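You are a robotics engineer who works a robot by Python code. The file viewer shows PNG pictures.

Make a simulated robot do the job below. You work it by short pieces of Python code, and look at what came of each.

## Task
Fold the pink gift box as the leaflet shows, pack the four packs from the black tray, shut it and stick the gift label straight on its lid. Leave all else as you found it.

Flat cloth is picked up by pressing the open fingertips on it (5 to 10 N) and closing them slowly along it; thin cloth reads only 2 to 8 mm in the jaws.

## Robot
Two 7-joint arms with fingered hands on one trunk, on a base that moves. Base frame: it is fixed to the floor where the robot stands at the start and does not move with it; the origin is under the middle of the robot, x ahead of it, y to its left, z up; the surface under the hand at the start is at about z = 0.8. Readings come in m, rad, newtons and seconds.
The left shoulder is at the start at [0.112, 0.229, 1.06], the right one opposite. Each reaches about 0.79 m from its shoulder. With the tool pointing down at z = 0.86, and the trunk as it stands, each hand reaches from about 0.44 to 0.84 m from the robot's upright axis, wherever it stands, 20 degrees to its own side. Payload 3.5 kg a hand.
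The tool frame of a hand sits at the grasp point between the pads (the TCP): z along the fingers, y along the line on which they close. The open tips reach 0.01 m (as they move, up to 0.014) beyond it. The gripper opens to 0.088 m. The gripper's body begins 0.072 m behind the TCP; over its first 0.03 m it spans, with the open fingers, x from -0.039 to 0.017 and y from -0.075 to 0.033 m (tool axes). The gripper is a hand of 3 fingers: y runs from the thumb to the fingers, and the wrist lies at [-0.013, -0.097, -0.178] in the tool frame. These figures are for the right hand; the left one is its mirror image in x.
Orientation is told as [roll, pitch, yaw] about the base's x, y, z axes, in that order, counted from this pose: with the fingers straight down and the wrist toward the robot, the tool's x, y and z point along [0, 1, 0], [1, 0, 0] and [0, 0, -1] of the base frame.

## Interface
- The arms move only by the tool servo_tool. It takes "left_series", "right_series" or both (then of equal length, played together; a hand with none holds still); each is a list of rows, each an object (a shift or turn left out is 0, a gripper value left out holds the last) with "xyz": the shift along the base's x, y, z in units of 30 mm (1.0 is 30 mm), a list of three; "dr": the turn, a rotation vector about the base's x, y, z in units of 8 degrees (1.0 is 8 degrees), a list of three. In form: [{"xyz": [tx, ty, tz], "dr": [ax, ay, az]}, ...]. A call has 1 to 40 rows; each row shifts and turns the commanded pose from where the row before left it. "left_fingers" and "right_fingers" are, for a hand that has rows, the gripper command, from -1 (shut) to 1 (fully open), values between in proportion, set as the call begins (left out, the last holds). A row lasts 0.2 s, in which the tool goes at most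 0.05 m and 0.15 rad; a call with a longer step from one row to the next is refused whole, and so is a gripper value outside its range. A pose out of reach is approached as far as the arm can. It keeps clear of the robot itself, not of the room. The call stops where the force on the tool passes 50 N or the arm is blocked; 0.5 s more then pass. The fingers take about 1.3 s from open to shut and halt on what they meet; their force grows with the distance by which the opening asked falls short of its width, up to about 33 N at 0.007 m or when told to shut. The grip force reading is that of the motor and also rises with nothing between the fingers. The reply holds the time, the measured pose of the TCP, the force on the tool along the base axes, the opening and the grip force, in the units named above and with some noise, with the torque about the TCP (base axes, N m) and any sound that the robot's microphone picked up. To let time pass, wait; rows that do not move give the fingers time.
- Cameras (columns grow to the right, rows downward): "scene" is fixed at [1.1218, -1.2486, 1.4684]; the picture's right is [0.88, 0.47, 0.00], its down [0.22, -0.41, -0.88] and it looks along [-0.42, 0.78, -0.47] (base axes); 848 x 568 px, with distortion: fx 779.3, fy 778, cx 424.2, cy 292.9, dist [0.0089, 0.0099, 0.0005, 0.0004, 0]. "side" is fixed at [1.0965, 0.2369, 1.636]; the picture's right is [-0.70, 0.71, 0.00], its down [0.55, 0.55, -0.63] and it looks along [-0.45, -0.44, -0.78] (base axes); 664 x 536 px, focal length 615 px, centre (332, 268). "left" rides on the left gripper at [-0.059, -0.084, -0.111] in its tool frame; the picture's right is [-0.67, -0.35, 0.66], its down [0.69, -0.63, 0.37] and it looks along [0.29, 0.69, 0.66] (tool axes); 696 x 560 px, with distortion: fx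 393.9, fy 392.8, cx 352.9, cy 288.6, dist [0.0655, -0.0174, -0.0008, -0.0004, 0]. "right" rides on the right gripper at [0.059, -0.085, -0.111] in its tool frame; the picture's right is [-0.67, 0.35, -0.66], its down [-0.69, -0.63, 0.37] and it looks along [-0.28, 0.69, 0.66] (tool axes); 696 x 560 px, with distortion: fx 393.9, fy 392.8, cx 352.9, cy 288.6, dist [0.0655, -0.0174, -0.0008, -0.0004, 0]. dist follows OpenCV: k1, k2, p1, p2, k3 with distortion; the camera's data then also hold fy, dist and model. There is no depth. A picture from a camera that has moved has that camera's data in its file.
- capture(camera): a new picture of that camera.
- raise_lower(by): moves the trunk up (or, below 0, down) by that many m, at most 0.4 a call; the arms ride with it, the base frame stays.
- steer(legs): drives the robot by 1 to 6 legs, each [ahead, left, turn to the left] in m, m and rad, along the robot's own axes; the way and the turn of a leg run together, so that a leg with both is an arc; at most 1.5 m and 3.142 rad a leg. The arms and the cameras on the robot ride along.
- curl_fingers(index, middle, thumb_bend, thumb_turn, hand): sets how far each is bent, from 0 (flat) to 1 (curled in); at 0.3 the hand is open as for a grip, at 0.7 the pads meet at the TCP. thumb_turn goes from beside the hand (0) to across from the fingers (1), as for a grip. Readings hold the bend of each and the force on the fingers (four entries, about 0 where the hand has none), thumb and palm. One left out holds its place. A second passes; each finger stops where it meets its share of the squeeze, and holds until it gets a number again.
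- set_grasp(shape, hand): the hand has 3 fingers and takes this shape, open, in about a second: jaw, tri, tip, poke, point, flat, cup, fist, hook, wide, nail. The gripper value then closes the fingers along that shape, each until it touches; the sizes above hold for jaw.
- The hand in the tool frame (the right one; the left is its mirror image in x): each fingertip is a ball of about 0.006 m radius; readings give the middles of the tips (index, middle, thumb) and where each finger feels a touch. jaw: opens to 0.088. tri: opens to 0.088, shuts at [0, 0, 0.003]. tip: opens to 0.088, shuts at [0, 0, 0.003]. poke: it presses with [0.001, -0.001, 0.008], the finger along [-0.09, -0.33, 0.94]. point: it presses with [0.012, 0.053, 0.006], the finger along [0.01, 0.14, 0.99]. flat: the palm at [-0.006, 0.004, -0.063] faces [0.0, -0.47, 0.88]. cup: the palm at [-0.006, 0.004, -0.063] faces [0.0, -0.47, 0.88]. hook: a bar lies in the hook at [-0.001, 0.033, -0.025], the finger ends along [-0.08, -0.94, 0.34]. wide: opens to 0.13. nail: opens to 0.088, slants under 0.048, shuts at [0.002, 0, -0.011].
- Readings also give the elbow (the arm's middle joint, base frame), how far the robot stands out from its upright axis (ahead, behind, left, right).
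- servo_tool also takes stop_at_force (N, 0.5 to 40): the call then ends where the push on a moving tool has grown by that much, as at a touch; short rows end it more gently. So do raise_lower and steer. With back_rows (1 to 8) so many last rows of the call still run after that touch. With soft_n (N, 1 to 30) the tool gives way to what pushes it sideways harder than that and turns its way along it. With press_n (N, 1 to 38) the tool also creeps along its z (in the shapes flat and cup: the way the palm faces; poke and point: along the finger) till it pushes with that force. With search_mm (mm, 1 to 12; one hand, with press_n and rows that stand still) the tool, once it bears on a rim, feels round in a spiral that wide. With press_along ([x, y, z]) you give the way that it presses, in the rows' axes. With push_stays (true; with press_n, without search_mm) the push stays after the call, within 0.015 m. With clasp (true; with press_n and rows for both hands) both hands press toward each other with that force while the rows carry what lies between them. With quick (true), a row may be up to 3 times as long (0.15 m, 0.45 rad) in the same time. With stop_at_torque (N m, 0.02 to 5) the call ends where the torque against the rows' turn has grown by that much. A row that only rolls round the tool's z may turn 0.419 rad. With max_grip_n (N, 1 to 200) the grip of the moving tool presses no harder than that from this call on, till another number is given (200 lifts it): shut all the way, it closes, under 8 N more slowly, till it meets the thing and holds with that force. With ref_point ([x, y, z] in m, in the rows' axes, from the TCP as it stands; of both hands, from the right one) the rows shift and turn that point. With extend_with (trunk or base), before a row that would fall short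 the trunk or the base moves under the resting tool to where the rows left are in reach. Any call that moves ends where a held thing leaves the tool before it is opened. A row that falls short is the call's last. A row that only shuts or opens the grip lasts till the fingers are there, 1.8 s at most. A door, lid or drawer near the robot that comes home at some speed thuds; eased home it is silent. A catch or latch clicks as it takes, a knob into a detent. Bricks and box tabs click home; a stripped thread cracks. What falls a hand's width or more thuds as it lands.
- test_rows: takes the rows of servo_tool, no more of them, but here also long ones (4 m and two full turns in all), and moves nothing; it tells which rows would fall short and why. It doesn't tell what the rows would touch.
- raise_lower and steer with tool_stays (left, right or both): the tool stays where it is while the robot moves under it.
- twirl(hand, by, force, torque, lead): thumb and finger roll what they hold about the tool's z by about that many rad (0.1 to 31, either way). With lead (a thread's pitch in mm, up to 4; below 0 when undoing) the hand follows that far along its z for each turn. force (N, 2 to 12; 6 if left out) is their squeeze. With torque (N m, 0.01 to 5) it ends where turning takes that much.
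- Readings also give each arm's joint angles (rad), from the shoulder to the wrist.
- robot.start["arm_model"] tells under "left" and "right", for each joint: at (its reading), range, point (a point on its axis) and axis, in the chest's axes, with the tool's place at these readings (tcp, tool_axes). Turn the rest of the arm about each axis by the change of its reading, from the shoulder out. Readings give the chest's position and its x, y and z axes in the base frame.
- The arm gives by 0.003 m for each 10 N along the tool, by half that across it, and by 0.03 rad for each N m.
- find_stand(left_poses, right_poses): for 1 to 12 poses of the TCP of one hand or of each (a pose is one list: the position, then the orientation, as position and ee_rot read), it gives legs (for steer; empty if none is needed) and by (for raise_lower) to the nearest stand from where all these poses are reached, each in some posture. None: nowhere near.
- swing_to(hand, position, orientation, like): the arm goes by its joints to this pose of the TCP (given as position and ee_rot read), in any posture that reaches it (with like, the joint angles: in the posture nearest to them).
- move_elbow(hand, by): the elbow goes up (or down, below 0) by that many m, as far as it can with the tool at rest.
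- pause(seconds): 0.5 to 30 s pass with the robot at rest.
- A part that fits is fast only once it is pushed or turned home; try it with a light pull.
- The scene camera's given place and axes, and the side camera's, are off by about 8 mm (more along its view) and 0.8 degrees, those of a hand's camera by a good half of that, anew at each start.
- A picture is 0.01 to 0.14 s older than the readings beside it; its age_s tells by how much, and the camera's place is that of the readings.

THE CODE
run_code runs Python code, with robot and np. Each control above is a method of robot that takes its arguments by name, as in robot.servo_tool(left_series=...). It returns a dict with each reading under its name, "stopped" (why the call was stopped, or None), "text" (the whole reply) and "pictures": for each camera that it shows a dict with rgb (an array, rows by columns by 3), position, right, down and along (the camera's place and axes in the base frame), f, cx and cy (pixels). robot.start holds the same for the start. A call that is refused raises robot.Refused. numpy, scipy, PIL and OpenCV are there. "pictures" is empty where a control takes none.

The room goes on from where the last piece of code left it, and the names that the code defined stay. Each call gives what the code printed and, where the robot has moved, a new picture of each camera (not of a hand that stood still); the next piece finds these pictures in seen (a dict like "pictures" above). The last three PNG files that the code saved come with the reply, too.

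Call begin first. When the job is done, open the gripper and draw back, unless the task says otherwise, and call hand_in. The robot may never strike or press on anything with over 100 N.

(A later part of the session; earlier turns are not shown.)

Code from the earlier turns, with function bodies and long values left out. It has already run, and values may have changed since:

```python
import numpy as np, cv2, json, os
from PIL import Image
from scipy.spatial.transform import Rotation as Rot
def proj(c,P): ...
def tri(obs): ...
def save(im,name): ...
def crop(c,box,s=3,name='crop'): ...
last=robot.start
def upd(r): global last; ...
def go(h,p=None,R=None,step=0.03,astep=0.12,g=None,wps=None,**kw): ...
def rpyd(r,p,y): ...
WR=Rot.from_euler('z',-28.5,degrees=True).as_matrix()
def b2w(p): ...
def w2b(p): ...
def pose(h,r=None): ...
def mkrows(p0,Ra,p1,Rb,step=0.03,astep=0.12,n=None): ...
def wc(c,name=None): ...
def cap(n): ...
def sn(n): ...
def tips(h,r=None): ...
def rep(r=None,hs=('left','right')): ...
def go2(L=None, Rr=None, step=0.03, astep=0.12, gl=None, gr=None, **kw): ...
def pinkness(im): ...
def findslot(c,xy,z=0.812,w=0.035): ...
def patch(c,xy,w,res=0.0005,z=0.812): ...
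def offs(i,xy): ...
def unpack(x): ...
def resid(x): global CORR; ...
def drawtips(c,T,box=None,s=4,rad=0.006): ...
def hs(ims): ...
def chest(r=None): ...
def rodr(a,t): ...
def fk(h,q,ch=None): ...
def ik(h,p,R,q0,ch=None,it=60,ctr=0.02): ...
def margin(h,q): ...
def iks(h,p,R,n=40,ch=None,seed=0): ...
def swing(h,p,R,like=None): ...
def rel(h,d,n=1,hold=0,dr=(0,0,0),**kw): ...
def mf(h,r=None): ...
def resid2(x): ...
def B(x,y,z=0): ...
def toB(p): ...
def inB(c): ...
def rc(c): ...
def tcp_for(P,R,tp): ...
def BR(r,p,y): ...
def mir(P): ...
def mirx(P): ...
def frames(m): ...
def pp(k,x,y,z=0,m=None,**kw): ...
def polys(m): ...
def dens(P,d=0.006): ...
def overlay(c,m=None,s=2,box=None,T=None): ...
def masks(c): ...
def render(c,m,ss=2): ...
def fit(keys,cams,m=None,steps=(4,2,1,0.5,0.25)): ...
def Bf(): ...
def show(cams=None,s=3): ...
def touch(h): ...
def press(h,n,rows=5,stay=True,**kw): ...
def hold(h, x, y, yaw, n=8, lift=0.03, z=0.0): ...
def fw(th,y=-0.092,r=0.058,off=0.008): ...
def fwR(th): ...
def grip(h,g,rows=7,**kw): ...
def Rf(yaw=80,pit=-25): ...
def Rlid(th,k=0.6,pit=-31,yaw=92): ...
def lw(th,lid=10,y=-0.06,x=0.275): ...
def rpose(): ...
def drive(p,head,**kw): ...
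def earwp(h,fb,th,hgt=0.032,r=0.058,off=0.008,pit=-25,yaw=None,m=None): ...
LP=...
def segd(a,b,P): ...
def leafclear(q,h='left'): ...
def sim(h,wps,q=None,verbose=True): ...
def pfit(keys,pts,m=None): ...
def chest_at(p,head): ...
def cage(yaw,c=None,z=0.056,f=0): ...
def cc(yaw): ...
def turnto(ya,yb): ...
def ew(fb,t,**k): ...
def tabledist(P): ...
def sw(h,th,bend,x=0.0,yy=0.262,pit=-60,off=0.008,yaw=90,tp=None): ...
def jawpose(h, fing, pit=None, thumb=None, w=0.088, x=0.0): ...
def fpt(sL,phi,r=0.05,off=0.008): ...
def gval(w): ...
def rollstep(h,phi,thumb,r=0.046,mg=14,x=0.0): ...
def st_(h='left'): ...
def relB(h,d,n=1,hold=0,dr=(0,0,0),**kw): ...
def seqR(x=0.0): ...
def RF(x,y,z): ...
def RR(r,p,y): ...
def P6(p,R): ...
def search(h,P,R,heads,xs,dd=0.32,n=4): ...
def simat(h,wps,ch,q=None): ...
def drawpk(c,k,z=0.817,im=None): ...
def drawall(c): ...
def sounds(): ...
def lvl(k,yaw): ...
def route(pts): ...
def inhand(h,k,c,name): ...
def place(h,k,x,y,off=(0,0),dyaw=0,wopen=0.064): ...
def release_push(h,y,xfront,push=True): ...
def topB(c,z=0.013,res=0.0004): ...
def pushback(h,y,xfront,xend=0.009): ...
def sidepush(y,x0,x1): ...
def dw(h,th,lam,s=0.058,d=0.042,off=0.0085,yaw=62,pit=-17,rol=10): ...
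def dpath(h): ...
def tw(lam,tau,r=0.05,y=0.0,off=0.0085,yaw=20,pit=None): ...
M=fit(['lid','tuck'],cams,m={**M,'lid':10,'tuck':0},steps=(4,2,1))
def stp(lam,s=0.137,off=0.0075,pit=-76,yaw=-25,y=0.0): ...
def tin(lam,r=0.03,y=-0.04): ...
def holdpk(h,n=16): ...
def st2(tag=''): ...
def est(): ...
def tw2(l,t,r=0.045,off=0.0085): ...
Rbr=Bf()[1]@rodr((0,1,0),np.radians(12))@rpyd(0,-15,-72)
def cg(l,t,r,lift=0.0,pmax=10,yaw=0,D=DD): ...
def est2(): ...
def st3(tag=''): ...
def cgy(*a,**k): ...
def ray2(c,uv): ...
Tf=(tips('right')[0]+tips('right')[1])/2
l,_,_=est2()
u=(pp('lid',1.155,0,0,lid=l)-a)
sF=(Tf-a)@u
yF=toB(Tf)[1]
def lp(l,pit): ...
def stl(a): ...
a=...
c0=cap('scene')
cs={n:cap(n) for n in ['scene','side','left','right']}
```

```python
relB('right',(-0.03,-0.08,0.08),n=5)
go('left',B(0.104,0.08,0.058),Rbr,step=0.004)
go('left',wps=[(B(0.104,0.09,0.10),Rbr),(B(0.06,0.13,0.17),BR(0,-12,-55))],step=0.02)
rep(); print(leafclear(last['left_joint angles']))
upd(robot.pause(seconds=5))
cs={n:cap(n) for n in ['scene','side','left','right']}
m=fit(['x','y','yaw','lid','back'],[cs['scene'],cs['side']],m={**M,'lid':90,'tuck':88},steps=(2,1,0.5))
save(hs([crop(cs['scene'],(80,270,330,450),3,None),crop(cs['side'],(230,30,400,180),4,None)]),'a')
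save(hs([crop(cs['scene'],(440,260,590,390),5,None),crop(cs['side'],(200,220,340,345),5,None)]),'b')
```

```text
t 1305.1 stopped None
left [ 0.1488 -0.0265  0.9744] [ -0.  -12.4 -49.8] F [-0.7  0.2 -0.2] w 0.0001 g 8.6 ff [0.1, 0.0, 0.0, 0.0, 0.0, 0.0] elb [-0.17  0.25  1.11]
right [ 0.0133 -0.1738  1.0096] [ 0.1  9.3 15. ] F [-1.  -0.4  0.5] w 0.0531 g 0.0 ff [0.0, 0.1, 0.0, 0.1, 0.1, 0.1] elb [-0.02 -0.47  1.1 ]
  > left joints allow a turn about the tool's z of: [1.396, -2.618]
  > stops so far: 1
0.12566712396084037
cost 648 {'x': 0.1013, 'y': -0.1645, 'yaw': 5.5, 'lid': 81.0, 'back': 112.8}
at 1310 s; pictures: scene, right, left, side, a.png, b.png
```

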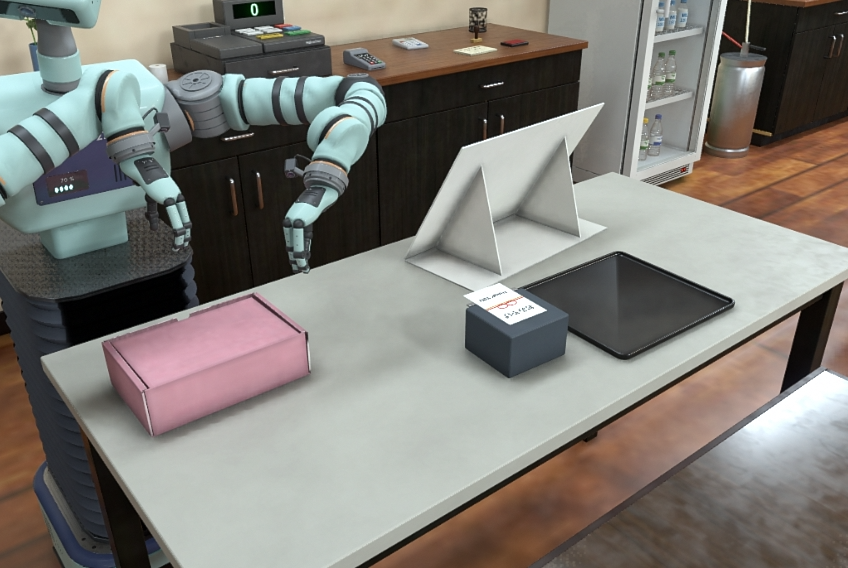

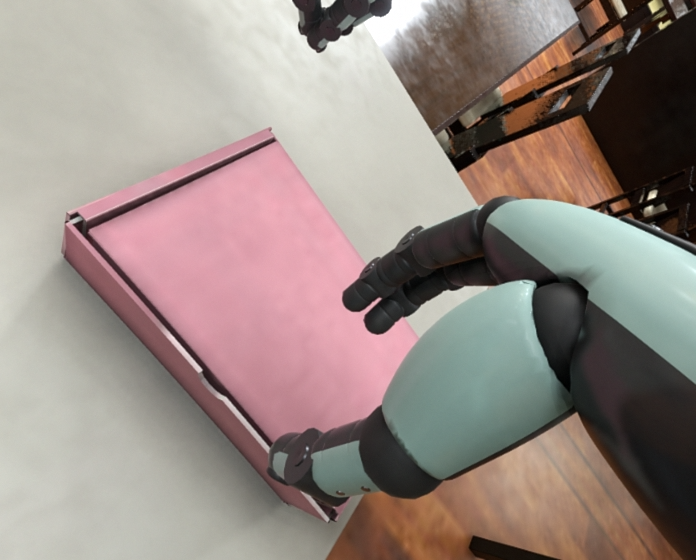

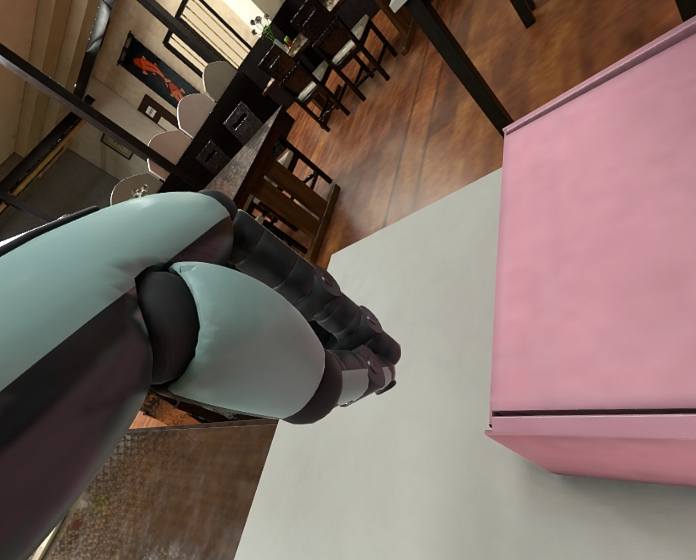

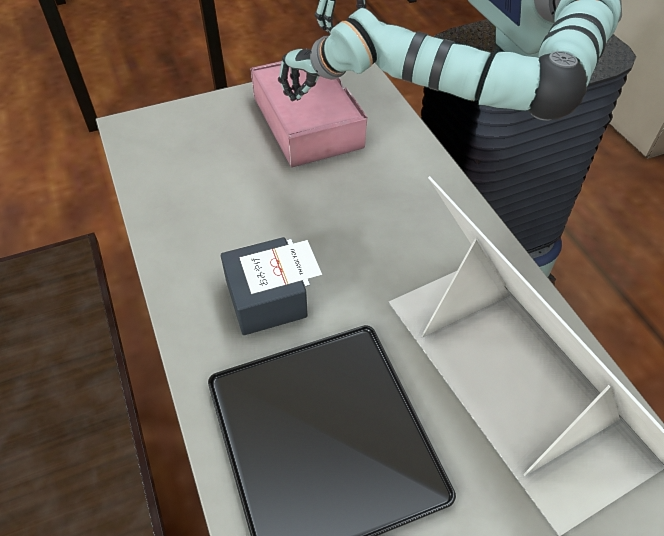

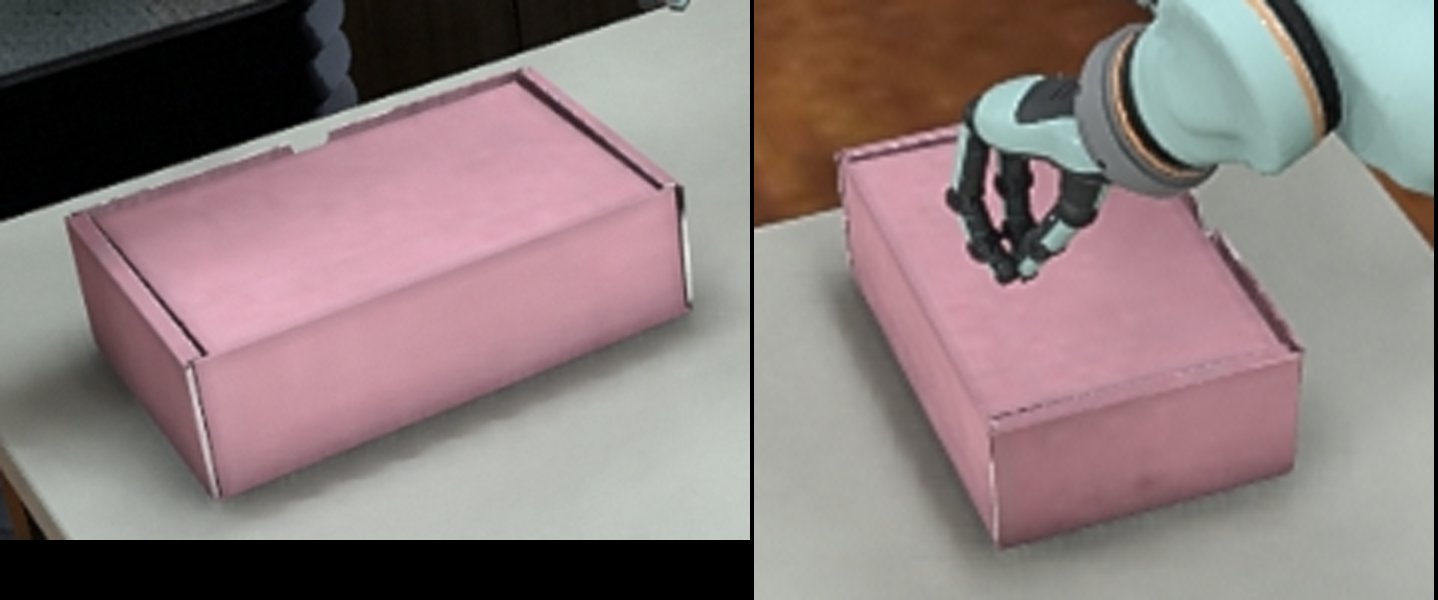

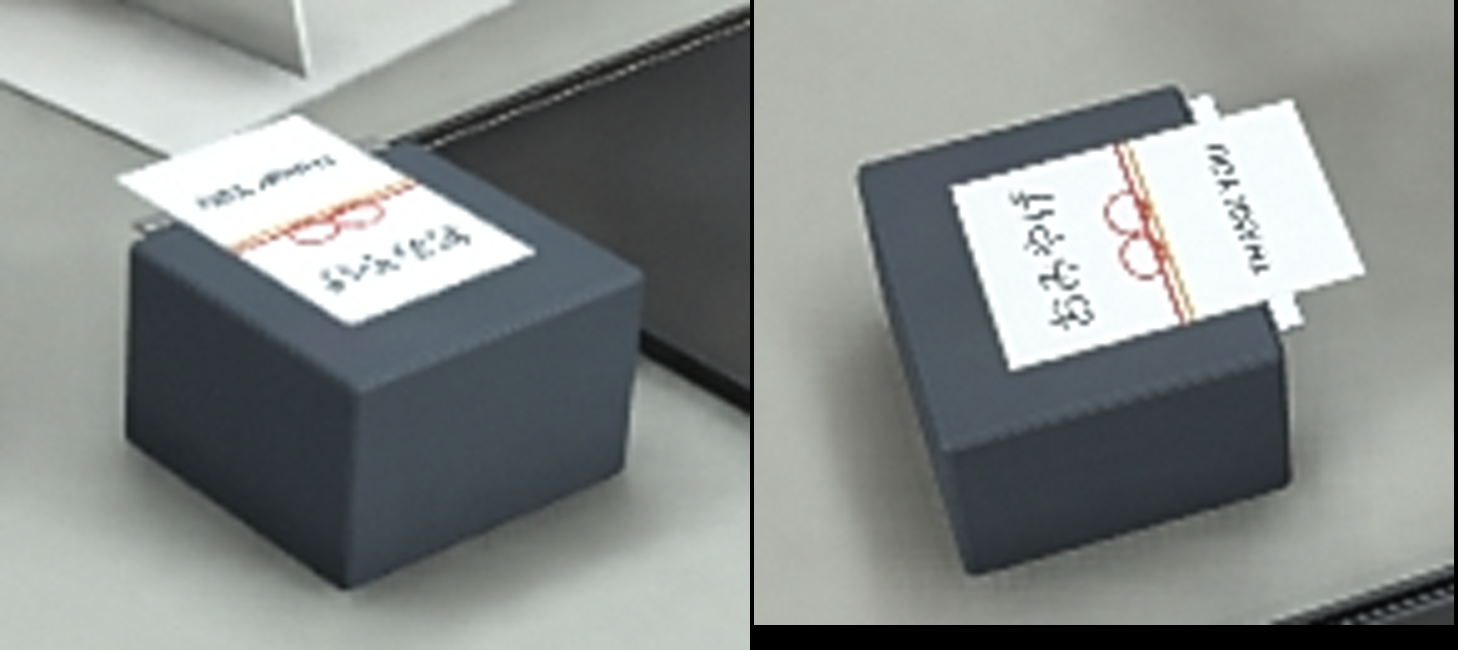

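```python
sc_=lambda u,v:(440+(u+0.5)/5-0.5,260+(v+0.5)/5-0.5)
sd_=lambda u,v:(200+(u-754+0.5)/5-0.5,220+(v+0.5)/5-0.5)
LC={}
for k,a,b in [('FR',(117,178),(1293,99)),('FL',(296,114),(1365,273)),('BL',(535,254),(1011,372)),('BR',(348,326),(950,184)),('dBR',(355,390),(860,170)),('dBL',(642,270),(945,450)),('dFR',(132,243),(1180,86)),('plateR',(133,224),(1212,96)),('plateL',(372,137),(1303,325))]:
    LC[k]=tri([(cs['scene'],sc_(*a)),(cs['side'],sd_(*b))]); print(k,LC[k])
```

```text
FR (array([0.2023, 0.2275, 0.877 ]), [0.3, 0.3])
FL (array([0.1994, 0.3034, 0.877 ]), [0.2, 0.2])
BL (array([0.3141, 0.3084, 0.8761]), [0.2, 0.2])
BR (array([0.3177, 0.2308, 0.8773]), [0.3, 0.2])
dBR (array([0.344 , 0.2132, 0.8738]), [0.0, 0.0])
dBL (array([0.3392, 0.3304, 0.8753]), [0.3, 0.3])
dFR (array([0.2362, 0.2092, 0.8746]), [0.3, 0.3])
plateR (array([0.227 , 0.2164, 0.8747]), [0.2, 0.2])
plateL (array([0.2234, 0.3164, 0.8752]), [0.1, 0.1])
at 1310 s; pictures: none, as the robot has not moved
```

```python
LY=2.05
def Rpin(th,psi,yaw): return rpyd(0,-th,yaw)@rodr((0,1,0),np.radians(psi))
for psi in (15,-15): print(psi,Rpin(60,psi,LY)[:,2].round(2))
print(rpose(),chest())
```

```text
15 [ 0.83  0.29 -0.48]
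-15 [ 0.85 -0.23 -0.48]
(array([-0.4382, -0.2254]), np.float64(5.925462871845564)) (array([-0.4015, -0.2168,  1.0894]), array([[ 0.971 , -0.1035,  0.2158],
       [ 0.1008,  0.9947,  0.0232],
       [-0.2171, -0.0008,  0.9762]]))
at 1310 s; pictures: none, as the robot has not moved
```

```python
RL_=Rot.from_euler('z',LY,degrees=True).as_matrix(); OL=np.array([0.2008,0.2655,0.877])   # middle of label's front edge
def Lw(x,y,z=0): return OL+RL_@np.array([x,y,z])
Rp=Rpin(58,15,LY); Pp=Lw(0.010,-0.010,0)
for stand,hd in [((-0.56,0.14),6),((-0.58,0.22),6),((-0.52,0.2),6)]:
    ch=chest_at(np.array(stand),hd); print(stand)
    sh=lambda x,y,z: np.r_[stand,0]+Rot.from_euler('z',hd,degrees=True).as_matrix()@np.array([x,y,z])
    simat('right',[(sh(0.50,-0.1,1.02),rpyd(0,-30,hd+20)),(Pp+[-0.08,-0.02,0.05],Rp),(Pp+[-0.03,0,0],Rp),(Pp,Rp),(Pp+[0,0,0.08],Rp)],ch)
```

```text
(-0.56, 0.14)
[ 0.93  0.69 -0.32  2.42  1.1  -1.94  1.35] e0.000 d0.261 elb [-0.22 -0.2   0.93] wr [-0.2   0.01  1.13] leaf 0.131 zmin 0.93
[ 0.98  0.21 -0.65  1.42 -0.56 -0.9   1.66] e0.000 d0.484 elb [-0.23 -0.06  0.88] wr [-0.06  0.17  0.93] leaf 0.028 zmin 0.88
[ 1.12  0.11 -0.69  0.94 -0.91 -0.73  2.04] e0.000 d0.549 elb [-0.21 -0.02  0.91] wr [-0.01  0.19  0.88] leaf 0.026 zmin 0.88
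[ 1.24  0.08 -0.72  0.68 -1.04 -0.67  2.26] e0.000 d0.572 elb [-0.2   0.01  0.94] wr [0.02 0.19 0.88] leaf 0.051 zmin 0.91
[ 1.26  0.14 -0.62  0.95 -0.66 -0.7   1.8 ] e0.000 d0.549 elb [-0.18 -0.01  0.95] wr [0.02 0.19 0.96] leaf 0.044 zmin 0.94
(-0.58, 0.22)
[ 0.93  0.69 -0.32  2.42  1.1  -1.94  1.35] e0.000 d0.261 elb [-0.24 -0.12  0.93] wr [-0.22  0.09  1.13] leaf 0.097 zmin 0.93
[ 0.85  0.29 -0.45  1.52 -0.49 -0.69  1.42] e0.000 d0.466 elb [-0.26 -0.02  0.86] wr [-0.06  0.17  0.93] leaf 0.028 zmin 0.86
[ 0.96  0.16 -0.38  1.08 -1.02 -0.45  1.77] e0.000 d0.533 elb [-0.25  0.03  0.88] wr [-0.01  0.19  0.88] leaf 0.026 zmin 0.86
[ 1.08  0.15 -0.39  0.86 -1.25 -0.4   2.04] e0.000 d0.558 elb [-0.23  0.04  0.91] wr [0.02 0.19 0.88] leaf 0.051 zmin 0.88
[ 1.13  0.23 -0.41  1.08 -0.61 -0.51  1.51] e0.000 d0.533 elb [-0.21  0.03  0.92] wr [0.02 0.19 0.96] leaf 0.044 zmin 0.91
(-0.52, 0.2)
[ 0.93  0.69 -0.32  2.42  1.1  -1.94  1.35] e0.000 d0.261 elb [-0.18 -0.14  0.93] wr [-0.16  0.07  1.13] leaf 0.064 zmin 0.93
[ 0.79  0.33 -0.6   1.73 -0.46 -0.93  1.52] e0.000 d0.424 elb [-0.22 -0.05  0.85] wr [-0.06  0.17  0.93] leaf 0.028 zmin 0.85
[ 0.87  0.25 -0.61  1.37 -0.75 -0.74  1.76] e0.000 d0.492 elb [-0.2  -0.02  0.86] wr [-0.01  0.19  0.88] leaf 0.026 zmin 0.85
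[ 0.95  0.24 -0.6   1.21 -0.82 -0.67  1.84] e0.000 d0.515 elb [-0.19 -0.01  0.88] wr [0.02 0.19 0.88] leaf 0.051 zmin 0.86
[ 1.03  0.3  -0.57  1.39 -0.45 -0.79  1.57] e0.000 d0.489 elb [-0.17 -0.02  0.9 ] wr [0.02 0.19 0.96] leaf 0.044 zmin 0.88
at 1310 s; pictures: none, as the robot has not moved
```

```python
wl=[(RF(0.55,0.15,1.10),RR(0,-30,-35)),(RF(0.52,0.17,1.24),RR(0,-60,-20))]
wr=[(RF(0.52,-0.08,1.04),RR(0,-35,20))]
ql=simat('left',wl,chest()); qr=simat('right',wr,chest())
go('left',wps=wl); go('right',wps=wr); rep()
for s_ in [(-0.50,-0.1),(-0.52,0.0),(-0.53,0.11)]:
    ch=chest_at(np.array(s_),8)
    for h in ['left','right']:
        p,R,P,A=fk(h,np.array(last[h+'_joint angles']),ch); s=1 if h=='right' else -1; cam=p+R@np.array([0.059*s,-0.085,-0.111])
        print(s_,h,round(min(segd(P[1],P[3],LP)-0.075,segd(P[3],P[5],LP)-0.07,segd(P[5],P[6],LP)-0.055,segd(P[6],p,LP)-0.05,segd(P[6],cam,LP)-0.03),3),p.round(2))
```

```text
[ 1.65  1.49 -1.07  2.12  1.4  -0.76  0.96] e0.000 d0.337 elb [-0.24  0.29  1.17] wr [-0.05  0.08  1.21] leaf 0.133 zmin 1.12
[ 1.62  1.6  -0.81  2.35  0.8  -1.02  1.71] e0.000 d0.280 elb [-0.27  0.3   1.18] wr [-0.13  0.06  1.25] leaf 0.211 zmin 1.17
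[ 1.    0.68 -0.39  2.36  0.97 -1.84  1.34] e0.000 d0.277 elb [-0.08 -0.56  0.94] wr [-0.07 -0.34  1.13] leaf 0.454 zmin 0.94
t 1315.4 stopped None
left [ 0.0607 -0.0033  1.2388] [  0.5 -59.6 -14.5] F [ 0.2 -0.1  0.1] w 0.0001 g 7.8 ff [0.0, 0.1, 0.0, 0.0, 0.1, 0.0] elb [-0.28  0.3   1.18]
right [ 0.0869 -0.253   1.0401] [ -0.2 -34.9  26.3] F [ 0.3  0.6 -0.3] w 0.053 g 0.1 ff [0.0, 0.0, 0.0, 0.0, 0.0, 0.0] elb [-0.08 -0.56  0.94]
  > right joints allow a turn about the tool's z of: [1.222, -5.236]
  > stops so far: 1
(-0.5, -0.1) left 0.213 [-0.01  0.14  1.24]
(-0.5, -0.1) right 0.381 [ 0.02 -0.11  1.04]
(-0.52, 0.0) left 0.163 [-0.03  0.24  1.24]
(-0.52, 0.0) right 0.282 [ 0.   -0.01  1.04]
(-0.53, 0.11) left 0.147 [-0.04  0.35  1.24]
(-0.53, 0.11) right 0.174 [-0.01  0.1   1.04]
at 1315 s; pictures: scene, right, left, side
```

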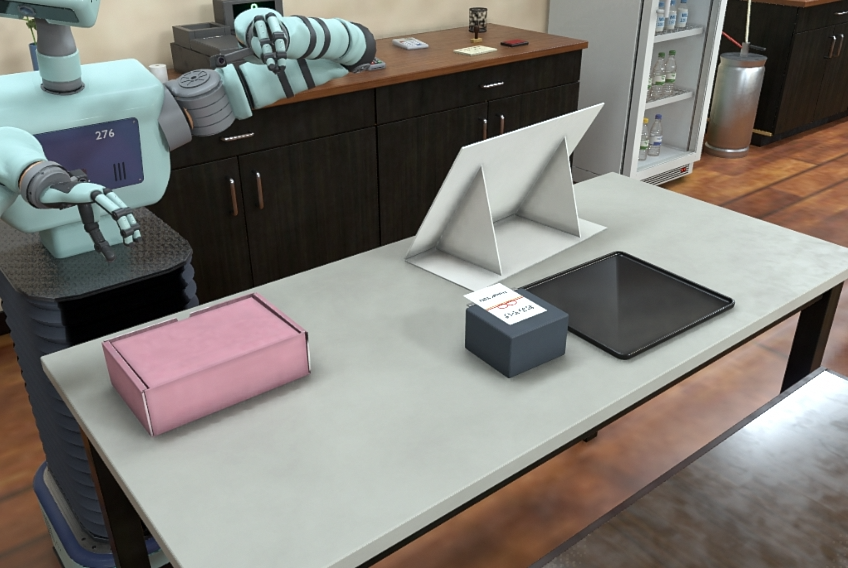

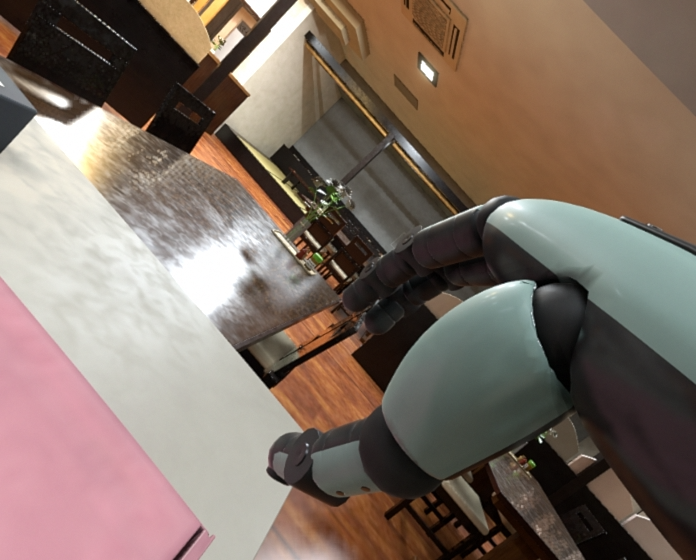

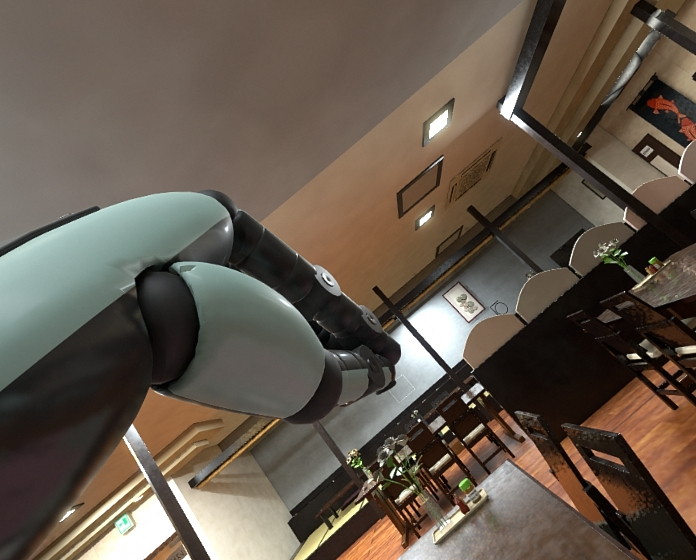

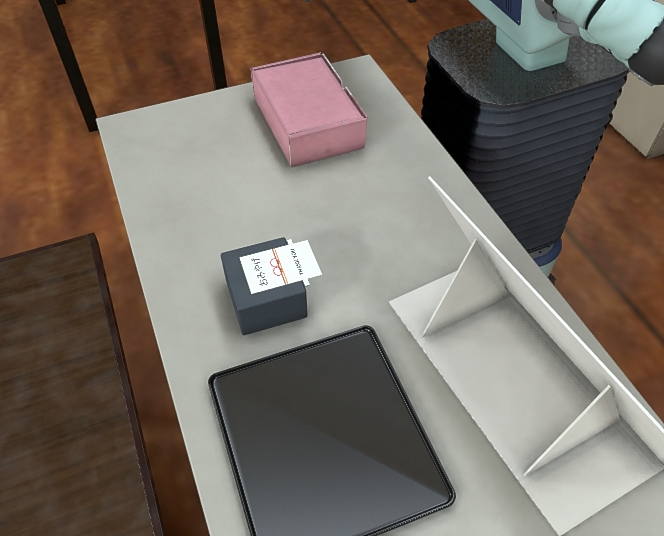

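```python
import os
print(sorted(os.listdir('.')))
ok=route([(-0.49,-0.20,6),(-0.535,0.11,7)]); rep()
```

```text
['.link', '.mark', '.new', '.shown', 'a.png', 'b.png', 'c.png', 'c1.png', 'c2.png', 'l1.png', 'l2.png', 'l3.png', 'now.json', 'o0.png', 'o1.png', 'pics', 'printed.txt', 't1.png', 't2.png', 't3.png', 'v.png']
robot (array([-0.4929, -0.1965]), np.float64(6.211941769410977)) None
robot (array([-0.5355,  0.1101]), np.float64(7.300561580159542)) None
t 1319.5 stopped None
left [-0.0403  0.3442  1.2414] [  0.3 -59.7 -13.1] F [-0.2 -0.3  0.2] w 0.0001 g 7.8 ff [0.0, 0.0, 0.1, 0.1, 0.0, 0.1] elb [-0.39  0.64  1.19]
right [-0.0101  0.0953  1.0399] [ -0.3 -34.9  27.6] F [-0.3 -0.1  0.2] w 0.053 g 0.1 ff [0.0, 0.0, 0.0, 0.0, 0.0, 0.0] elb [-0.17 -0.22  0.94]
  > stops so far: 1
at 1320 s; pictures: scene, right, left, side
```

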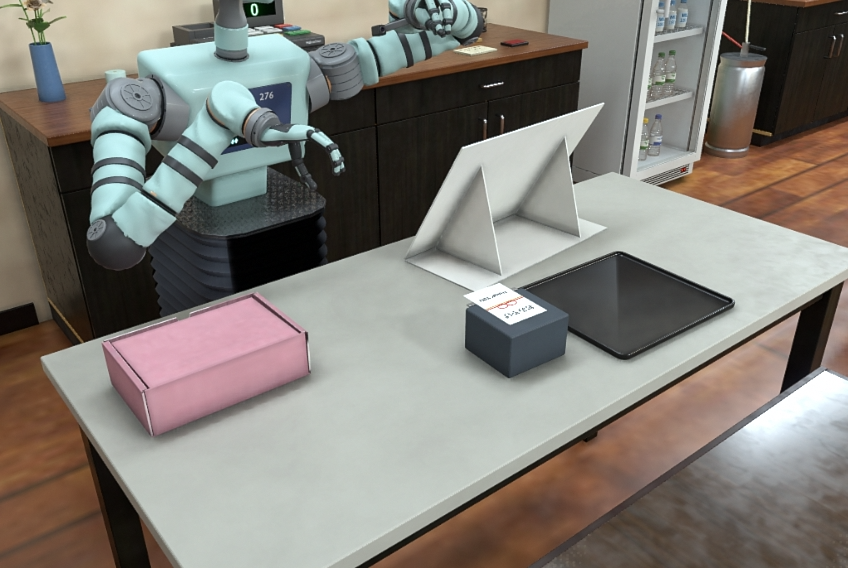

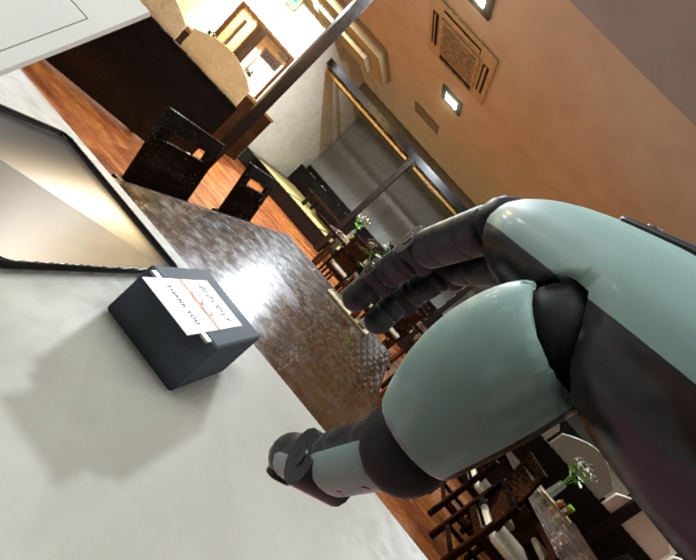

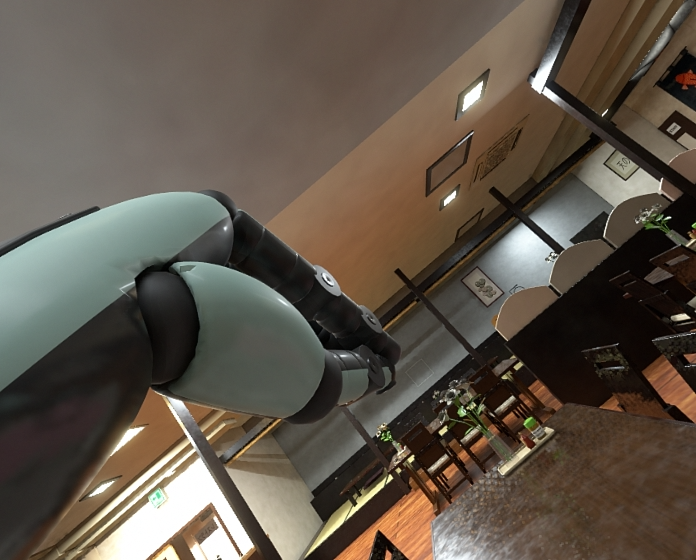

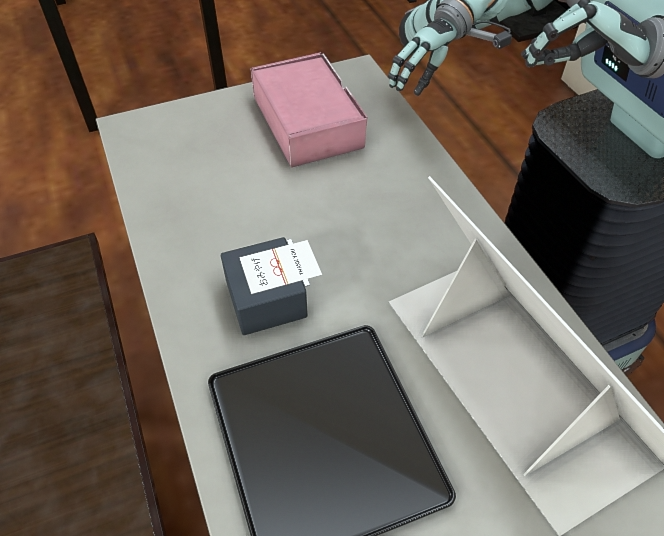

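```python
for n_,o_ in [('l1','a'),('l2','b'),('l3','c')]:
    im=np.array(Image.open(n_+'.png').convert('RGB')); print(n_,im.shape); save(im,o_)
```

```text
l1 (825, 1200, 3)
l2 (825, 1200, 3)
l3 (900, 1250, 3)
at 1320 s; pictures: a.png, b.png, c.png
```

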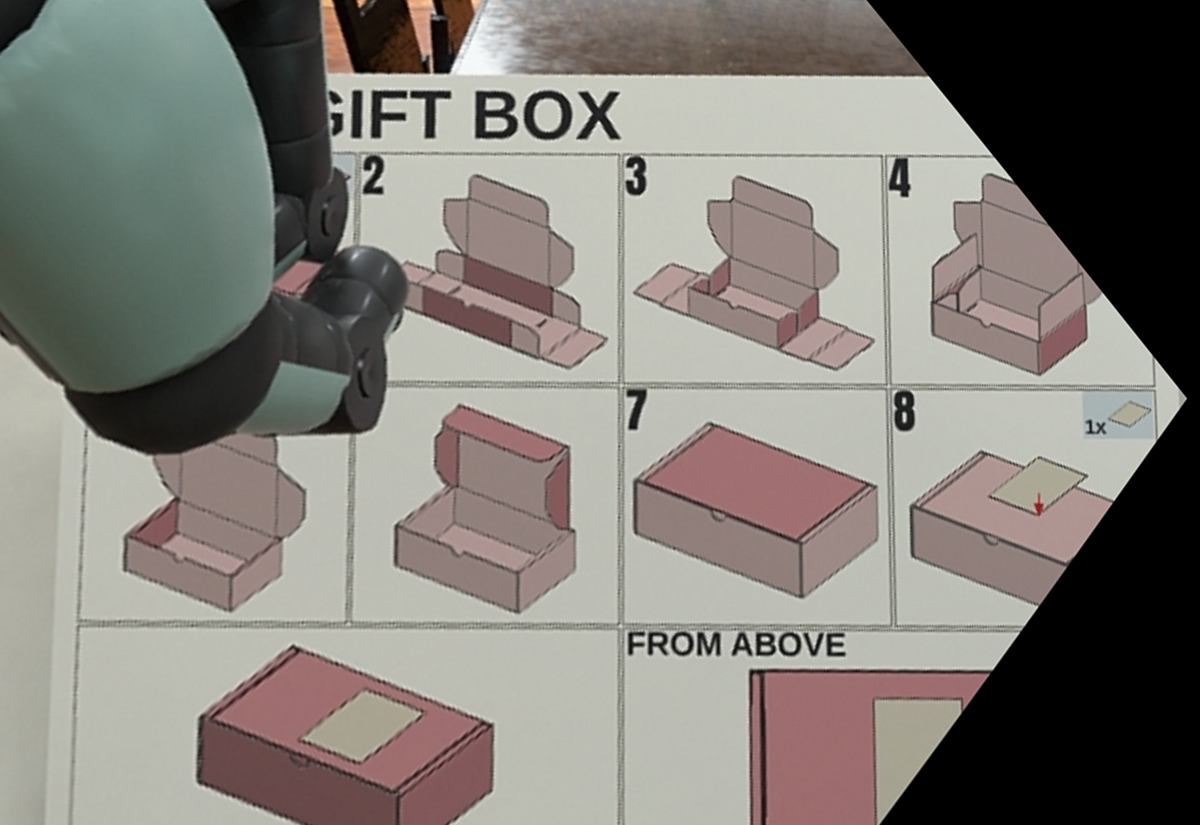

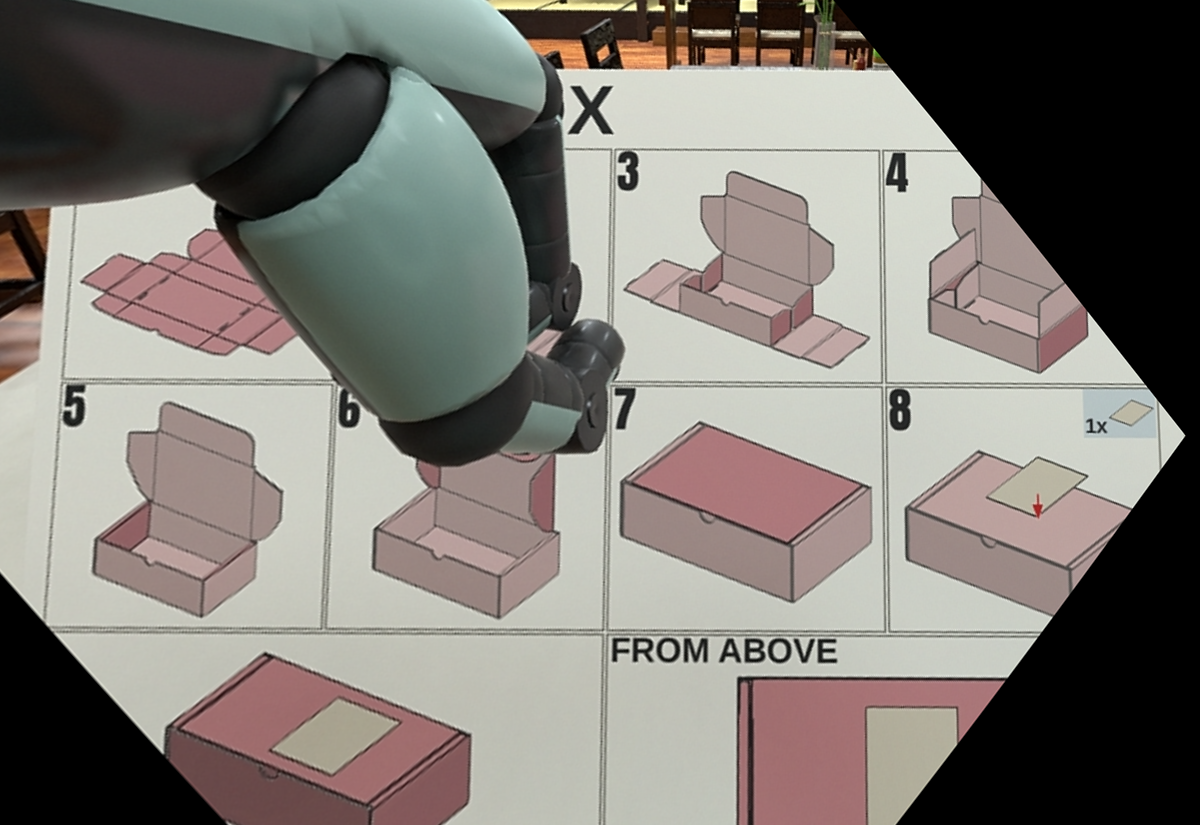

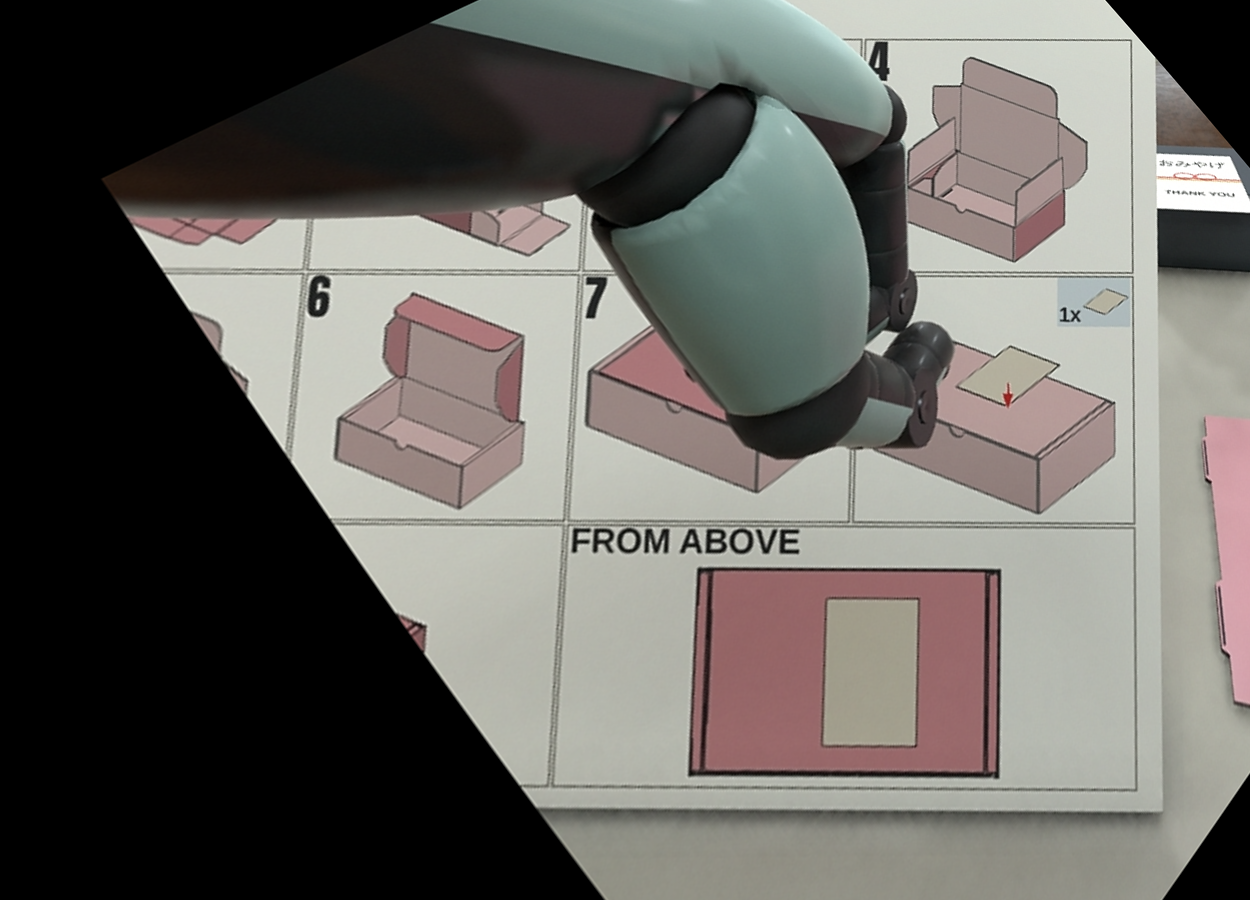

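```python
Rp=Rpin(56,25,LY)
upd(robot.move_elbow(hand='right',by=0.1))
wp=[(Lw(-0.10,-0.09,0.11),Rpin(45,25,LY)),(Lw(-0.06,-0.03,0.04),Rp),(Lw(-0.035,-0.010,0.004),Rp)]
simat('right',wp+[(Lw(0.011,-0.005,0.002),Rp)],chest())
for w_ in wp:
    r=go('right',*w_,step=0.02,g=gval(0.034)); print(last['right_joint angles'],b2w(last['right_elbow']).round(3),round(leafclear(last['right_joint angles'],'right'),3),r['stopped'])
    if r['stopped'] or b2w(last['right_elbow'])[2]<0.89: break
rep(hs=['right'])
cs={n:cap(n) for n in ['scene','side','right']}
save(hs([crop(cs['scene'],(380,220,590,390),4,None),crop(cs['side'],(200,180,400,345),4,None)]),'a')
```

```text
[ 1.11  0.63 -0.8   1.87  0.2  -1.23  1.79] e0.000 d0.394 elb [-0.15 -0.19  0.95] wr [-0.07  0.08  1.03] leaf 0.123 zmin 0.95
[ 1.1   0.39 -0.94  1.44 -0.44 -0.96  2.04] e0.000 d0.479 elb [-0.16 -0.12  0.92] wr [-0.04  0.14  0.92] leaf 0.053 zmin 0.92
[ 1.15  0.28 -0.98  1.17 -0.63 -0.85  2.21] e0.000 d0.522 elb [-0.16 -0.08  0.92] wr [-0.01  0.16  0.89] leaf 0.047 zmin 0.92
[ 1.27  0.2  -1.    0.83 -0.8  -0.71  2.42] e0.000 d0.561 elb [-0.15 -0.04  0.95] wr [0.03 0.17 0.89] leaf 0.051 zmin 0.92
[1.115, 0.632, -0.803, 1.888, 0.209, -1.248, 1.794] [-0.156 -0.186  0.953] 0.121 None
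[1.098, 0.389, -0.932, 1.466, -0.428, -0.972, 2.023] [-0.164 -0.12   0.913] 0.05 None
[1.134, 0.288, -0.967, 1.199, -0.618, -0.874, 2.189] [-0.164 -0.088  0.916] 0.044 None
t 1325.6 stopped None
right [0.1662 0.2532 0.8814] [ 24.9 -56.    1.8] F [ 0.5 -0.5 -0.3] w 0.0351 g 0.1 ff [0.0, 0.0, 0.0, 0.1, 0.0, 0.0] elb [-0.16 -0.09  0.92]
  > right joints allow a turn about the tool's z of: [1.396, -1.571]
  > stops so far: 1
at 1326 s; pictures: scene, right, side, a.png
```

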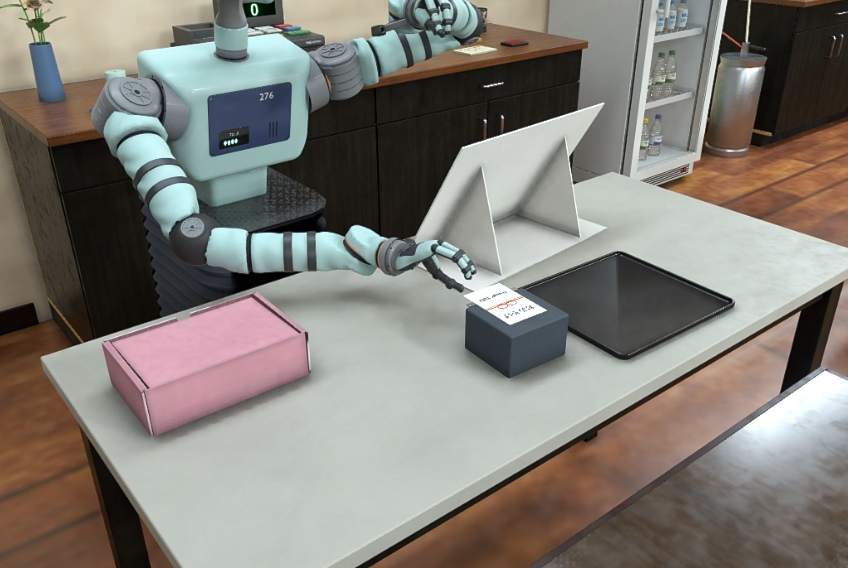

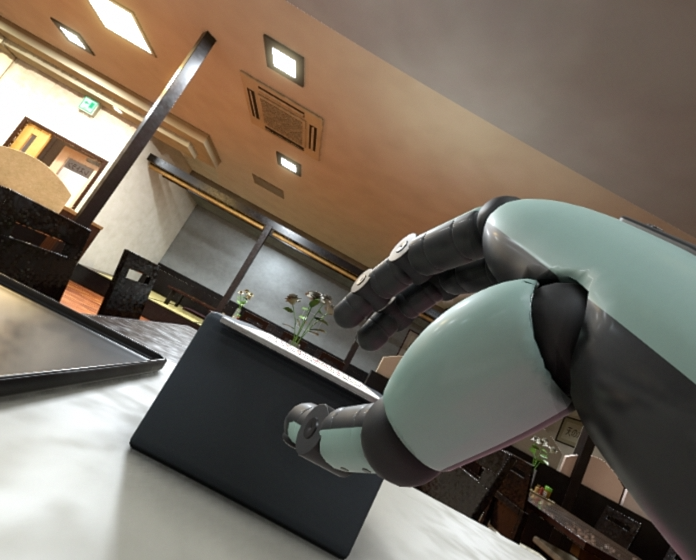

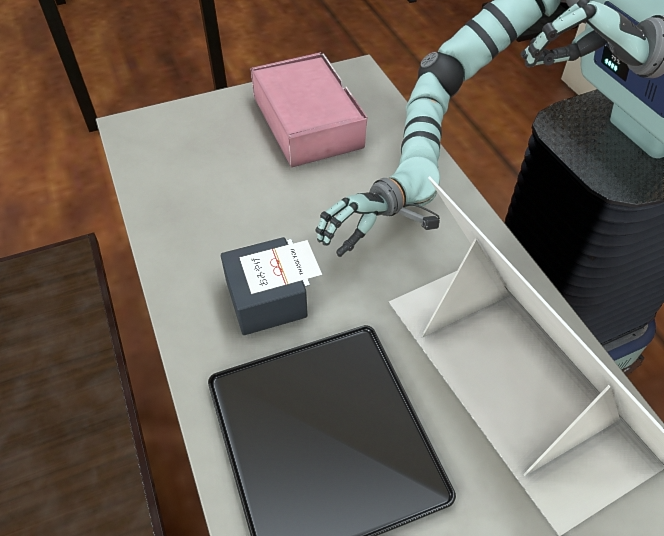

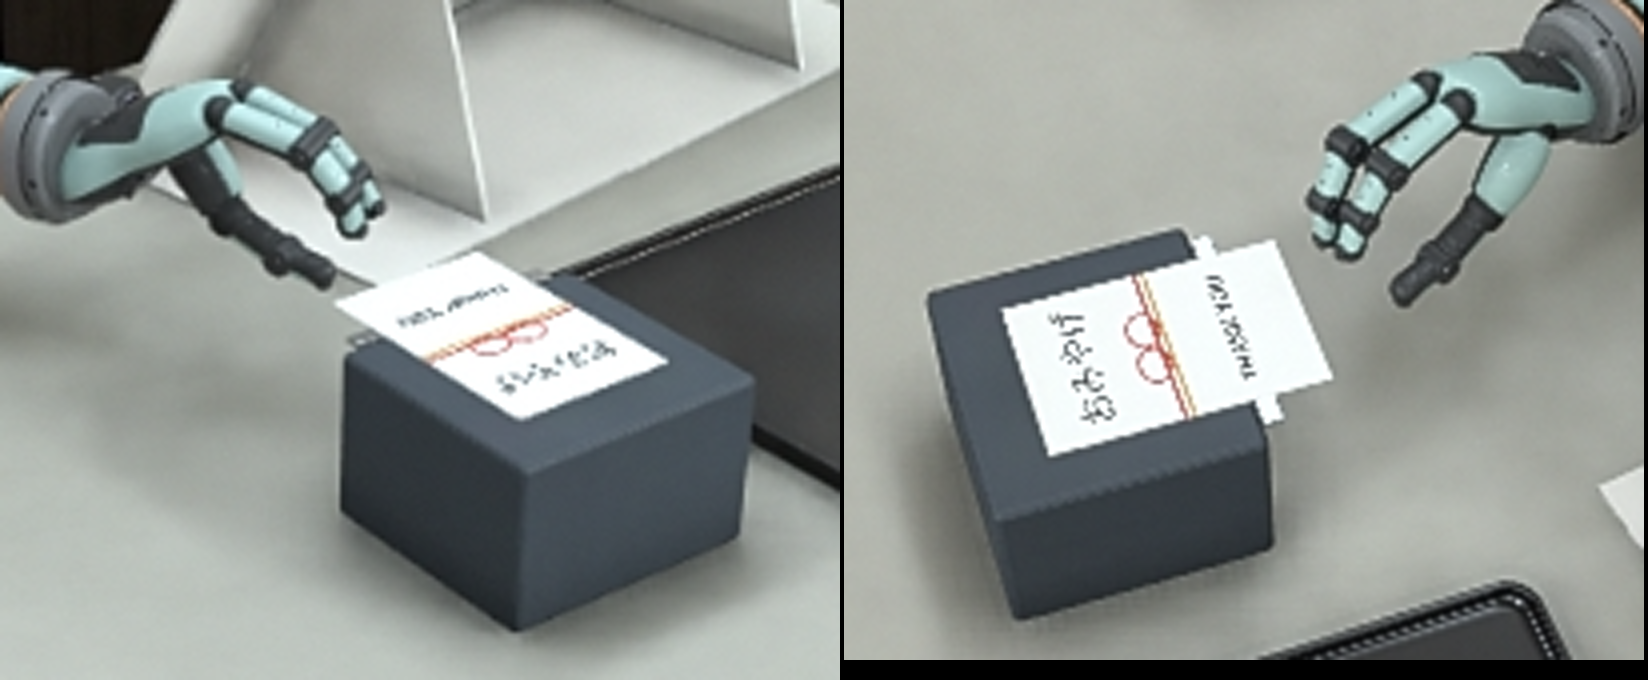

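```python
def lab_overlay(c,pts,box,s):
    im=crop(c,box,s,None)
    for P in pts:
        u=proj(c,P)[0]; cv2.circle(im,(int((u[0]-box[0]+0.5)*s),int((u[1]-box[1]+0.5)*s)),3,(255,0,0),-1)
    return im
LP4=[Lw(0,0.038),Lw(0,0),Lw(0,-0.038),Lw(0.115,0.038),Lw(0.115,-0.038)]
i0=lab_overlay(cs['right'],LP4,(190,260,430,460),4)
def Lc(P): return (np.array(P)-OL)@RL_
print(Lc(tips('right')).round(4))
Rp=Rpin(59,25,LY)
grip('right',gval(0.02),4); TT=np.array(last['right_fingertips']); print(TT)
def thumb_at(x,y,z): return tcp_for(Lw(x,y,z),Rp,TT[2])
go('right',wps=[(thumb_at(-0.02,-0.003,-0.013),Rp),(thumb_at(0.006,-0.003,-0.013),Rp)],step=0.008)
print(Lc(tips('right')).round(4),last['right_finger forces'],b2w(last['right_elbow']).round(3))
c1=cap('right')
save(hs([i0,lab_overlay(c1,LP4,(190,260,430,460),4)]),'a')
```

```text
[[-0.0216 -0.0049  0.0232]
 [-0.0168 -0.0178  0.0193]
 [-0.0462 -0.0104 -0.016 ]]
[[ 0.0048  0.0169  0.0026]
 [-0.0085  0.0166  0.0029]
 [-0.0004 -0.0176  0.0014]]
[[ 0.0225  0.0031  0.0168]
 [ 0.0274 -0.0088  0.0135]
 [ 0.0057 -0.0021 -0.0133]] [0.0, 0.0, 0.1, 0.0, 0.0, 0.0] [-0.156 -0.04   0.946]
at 1329 s; pictures: scene, right, side, a.png
```

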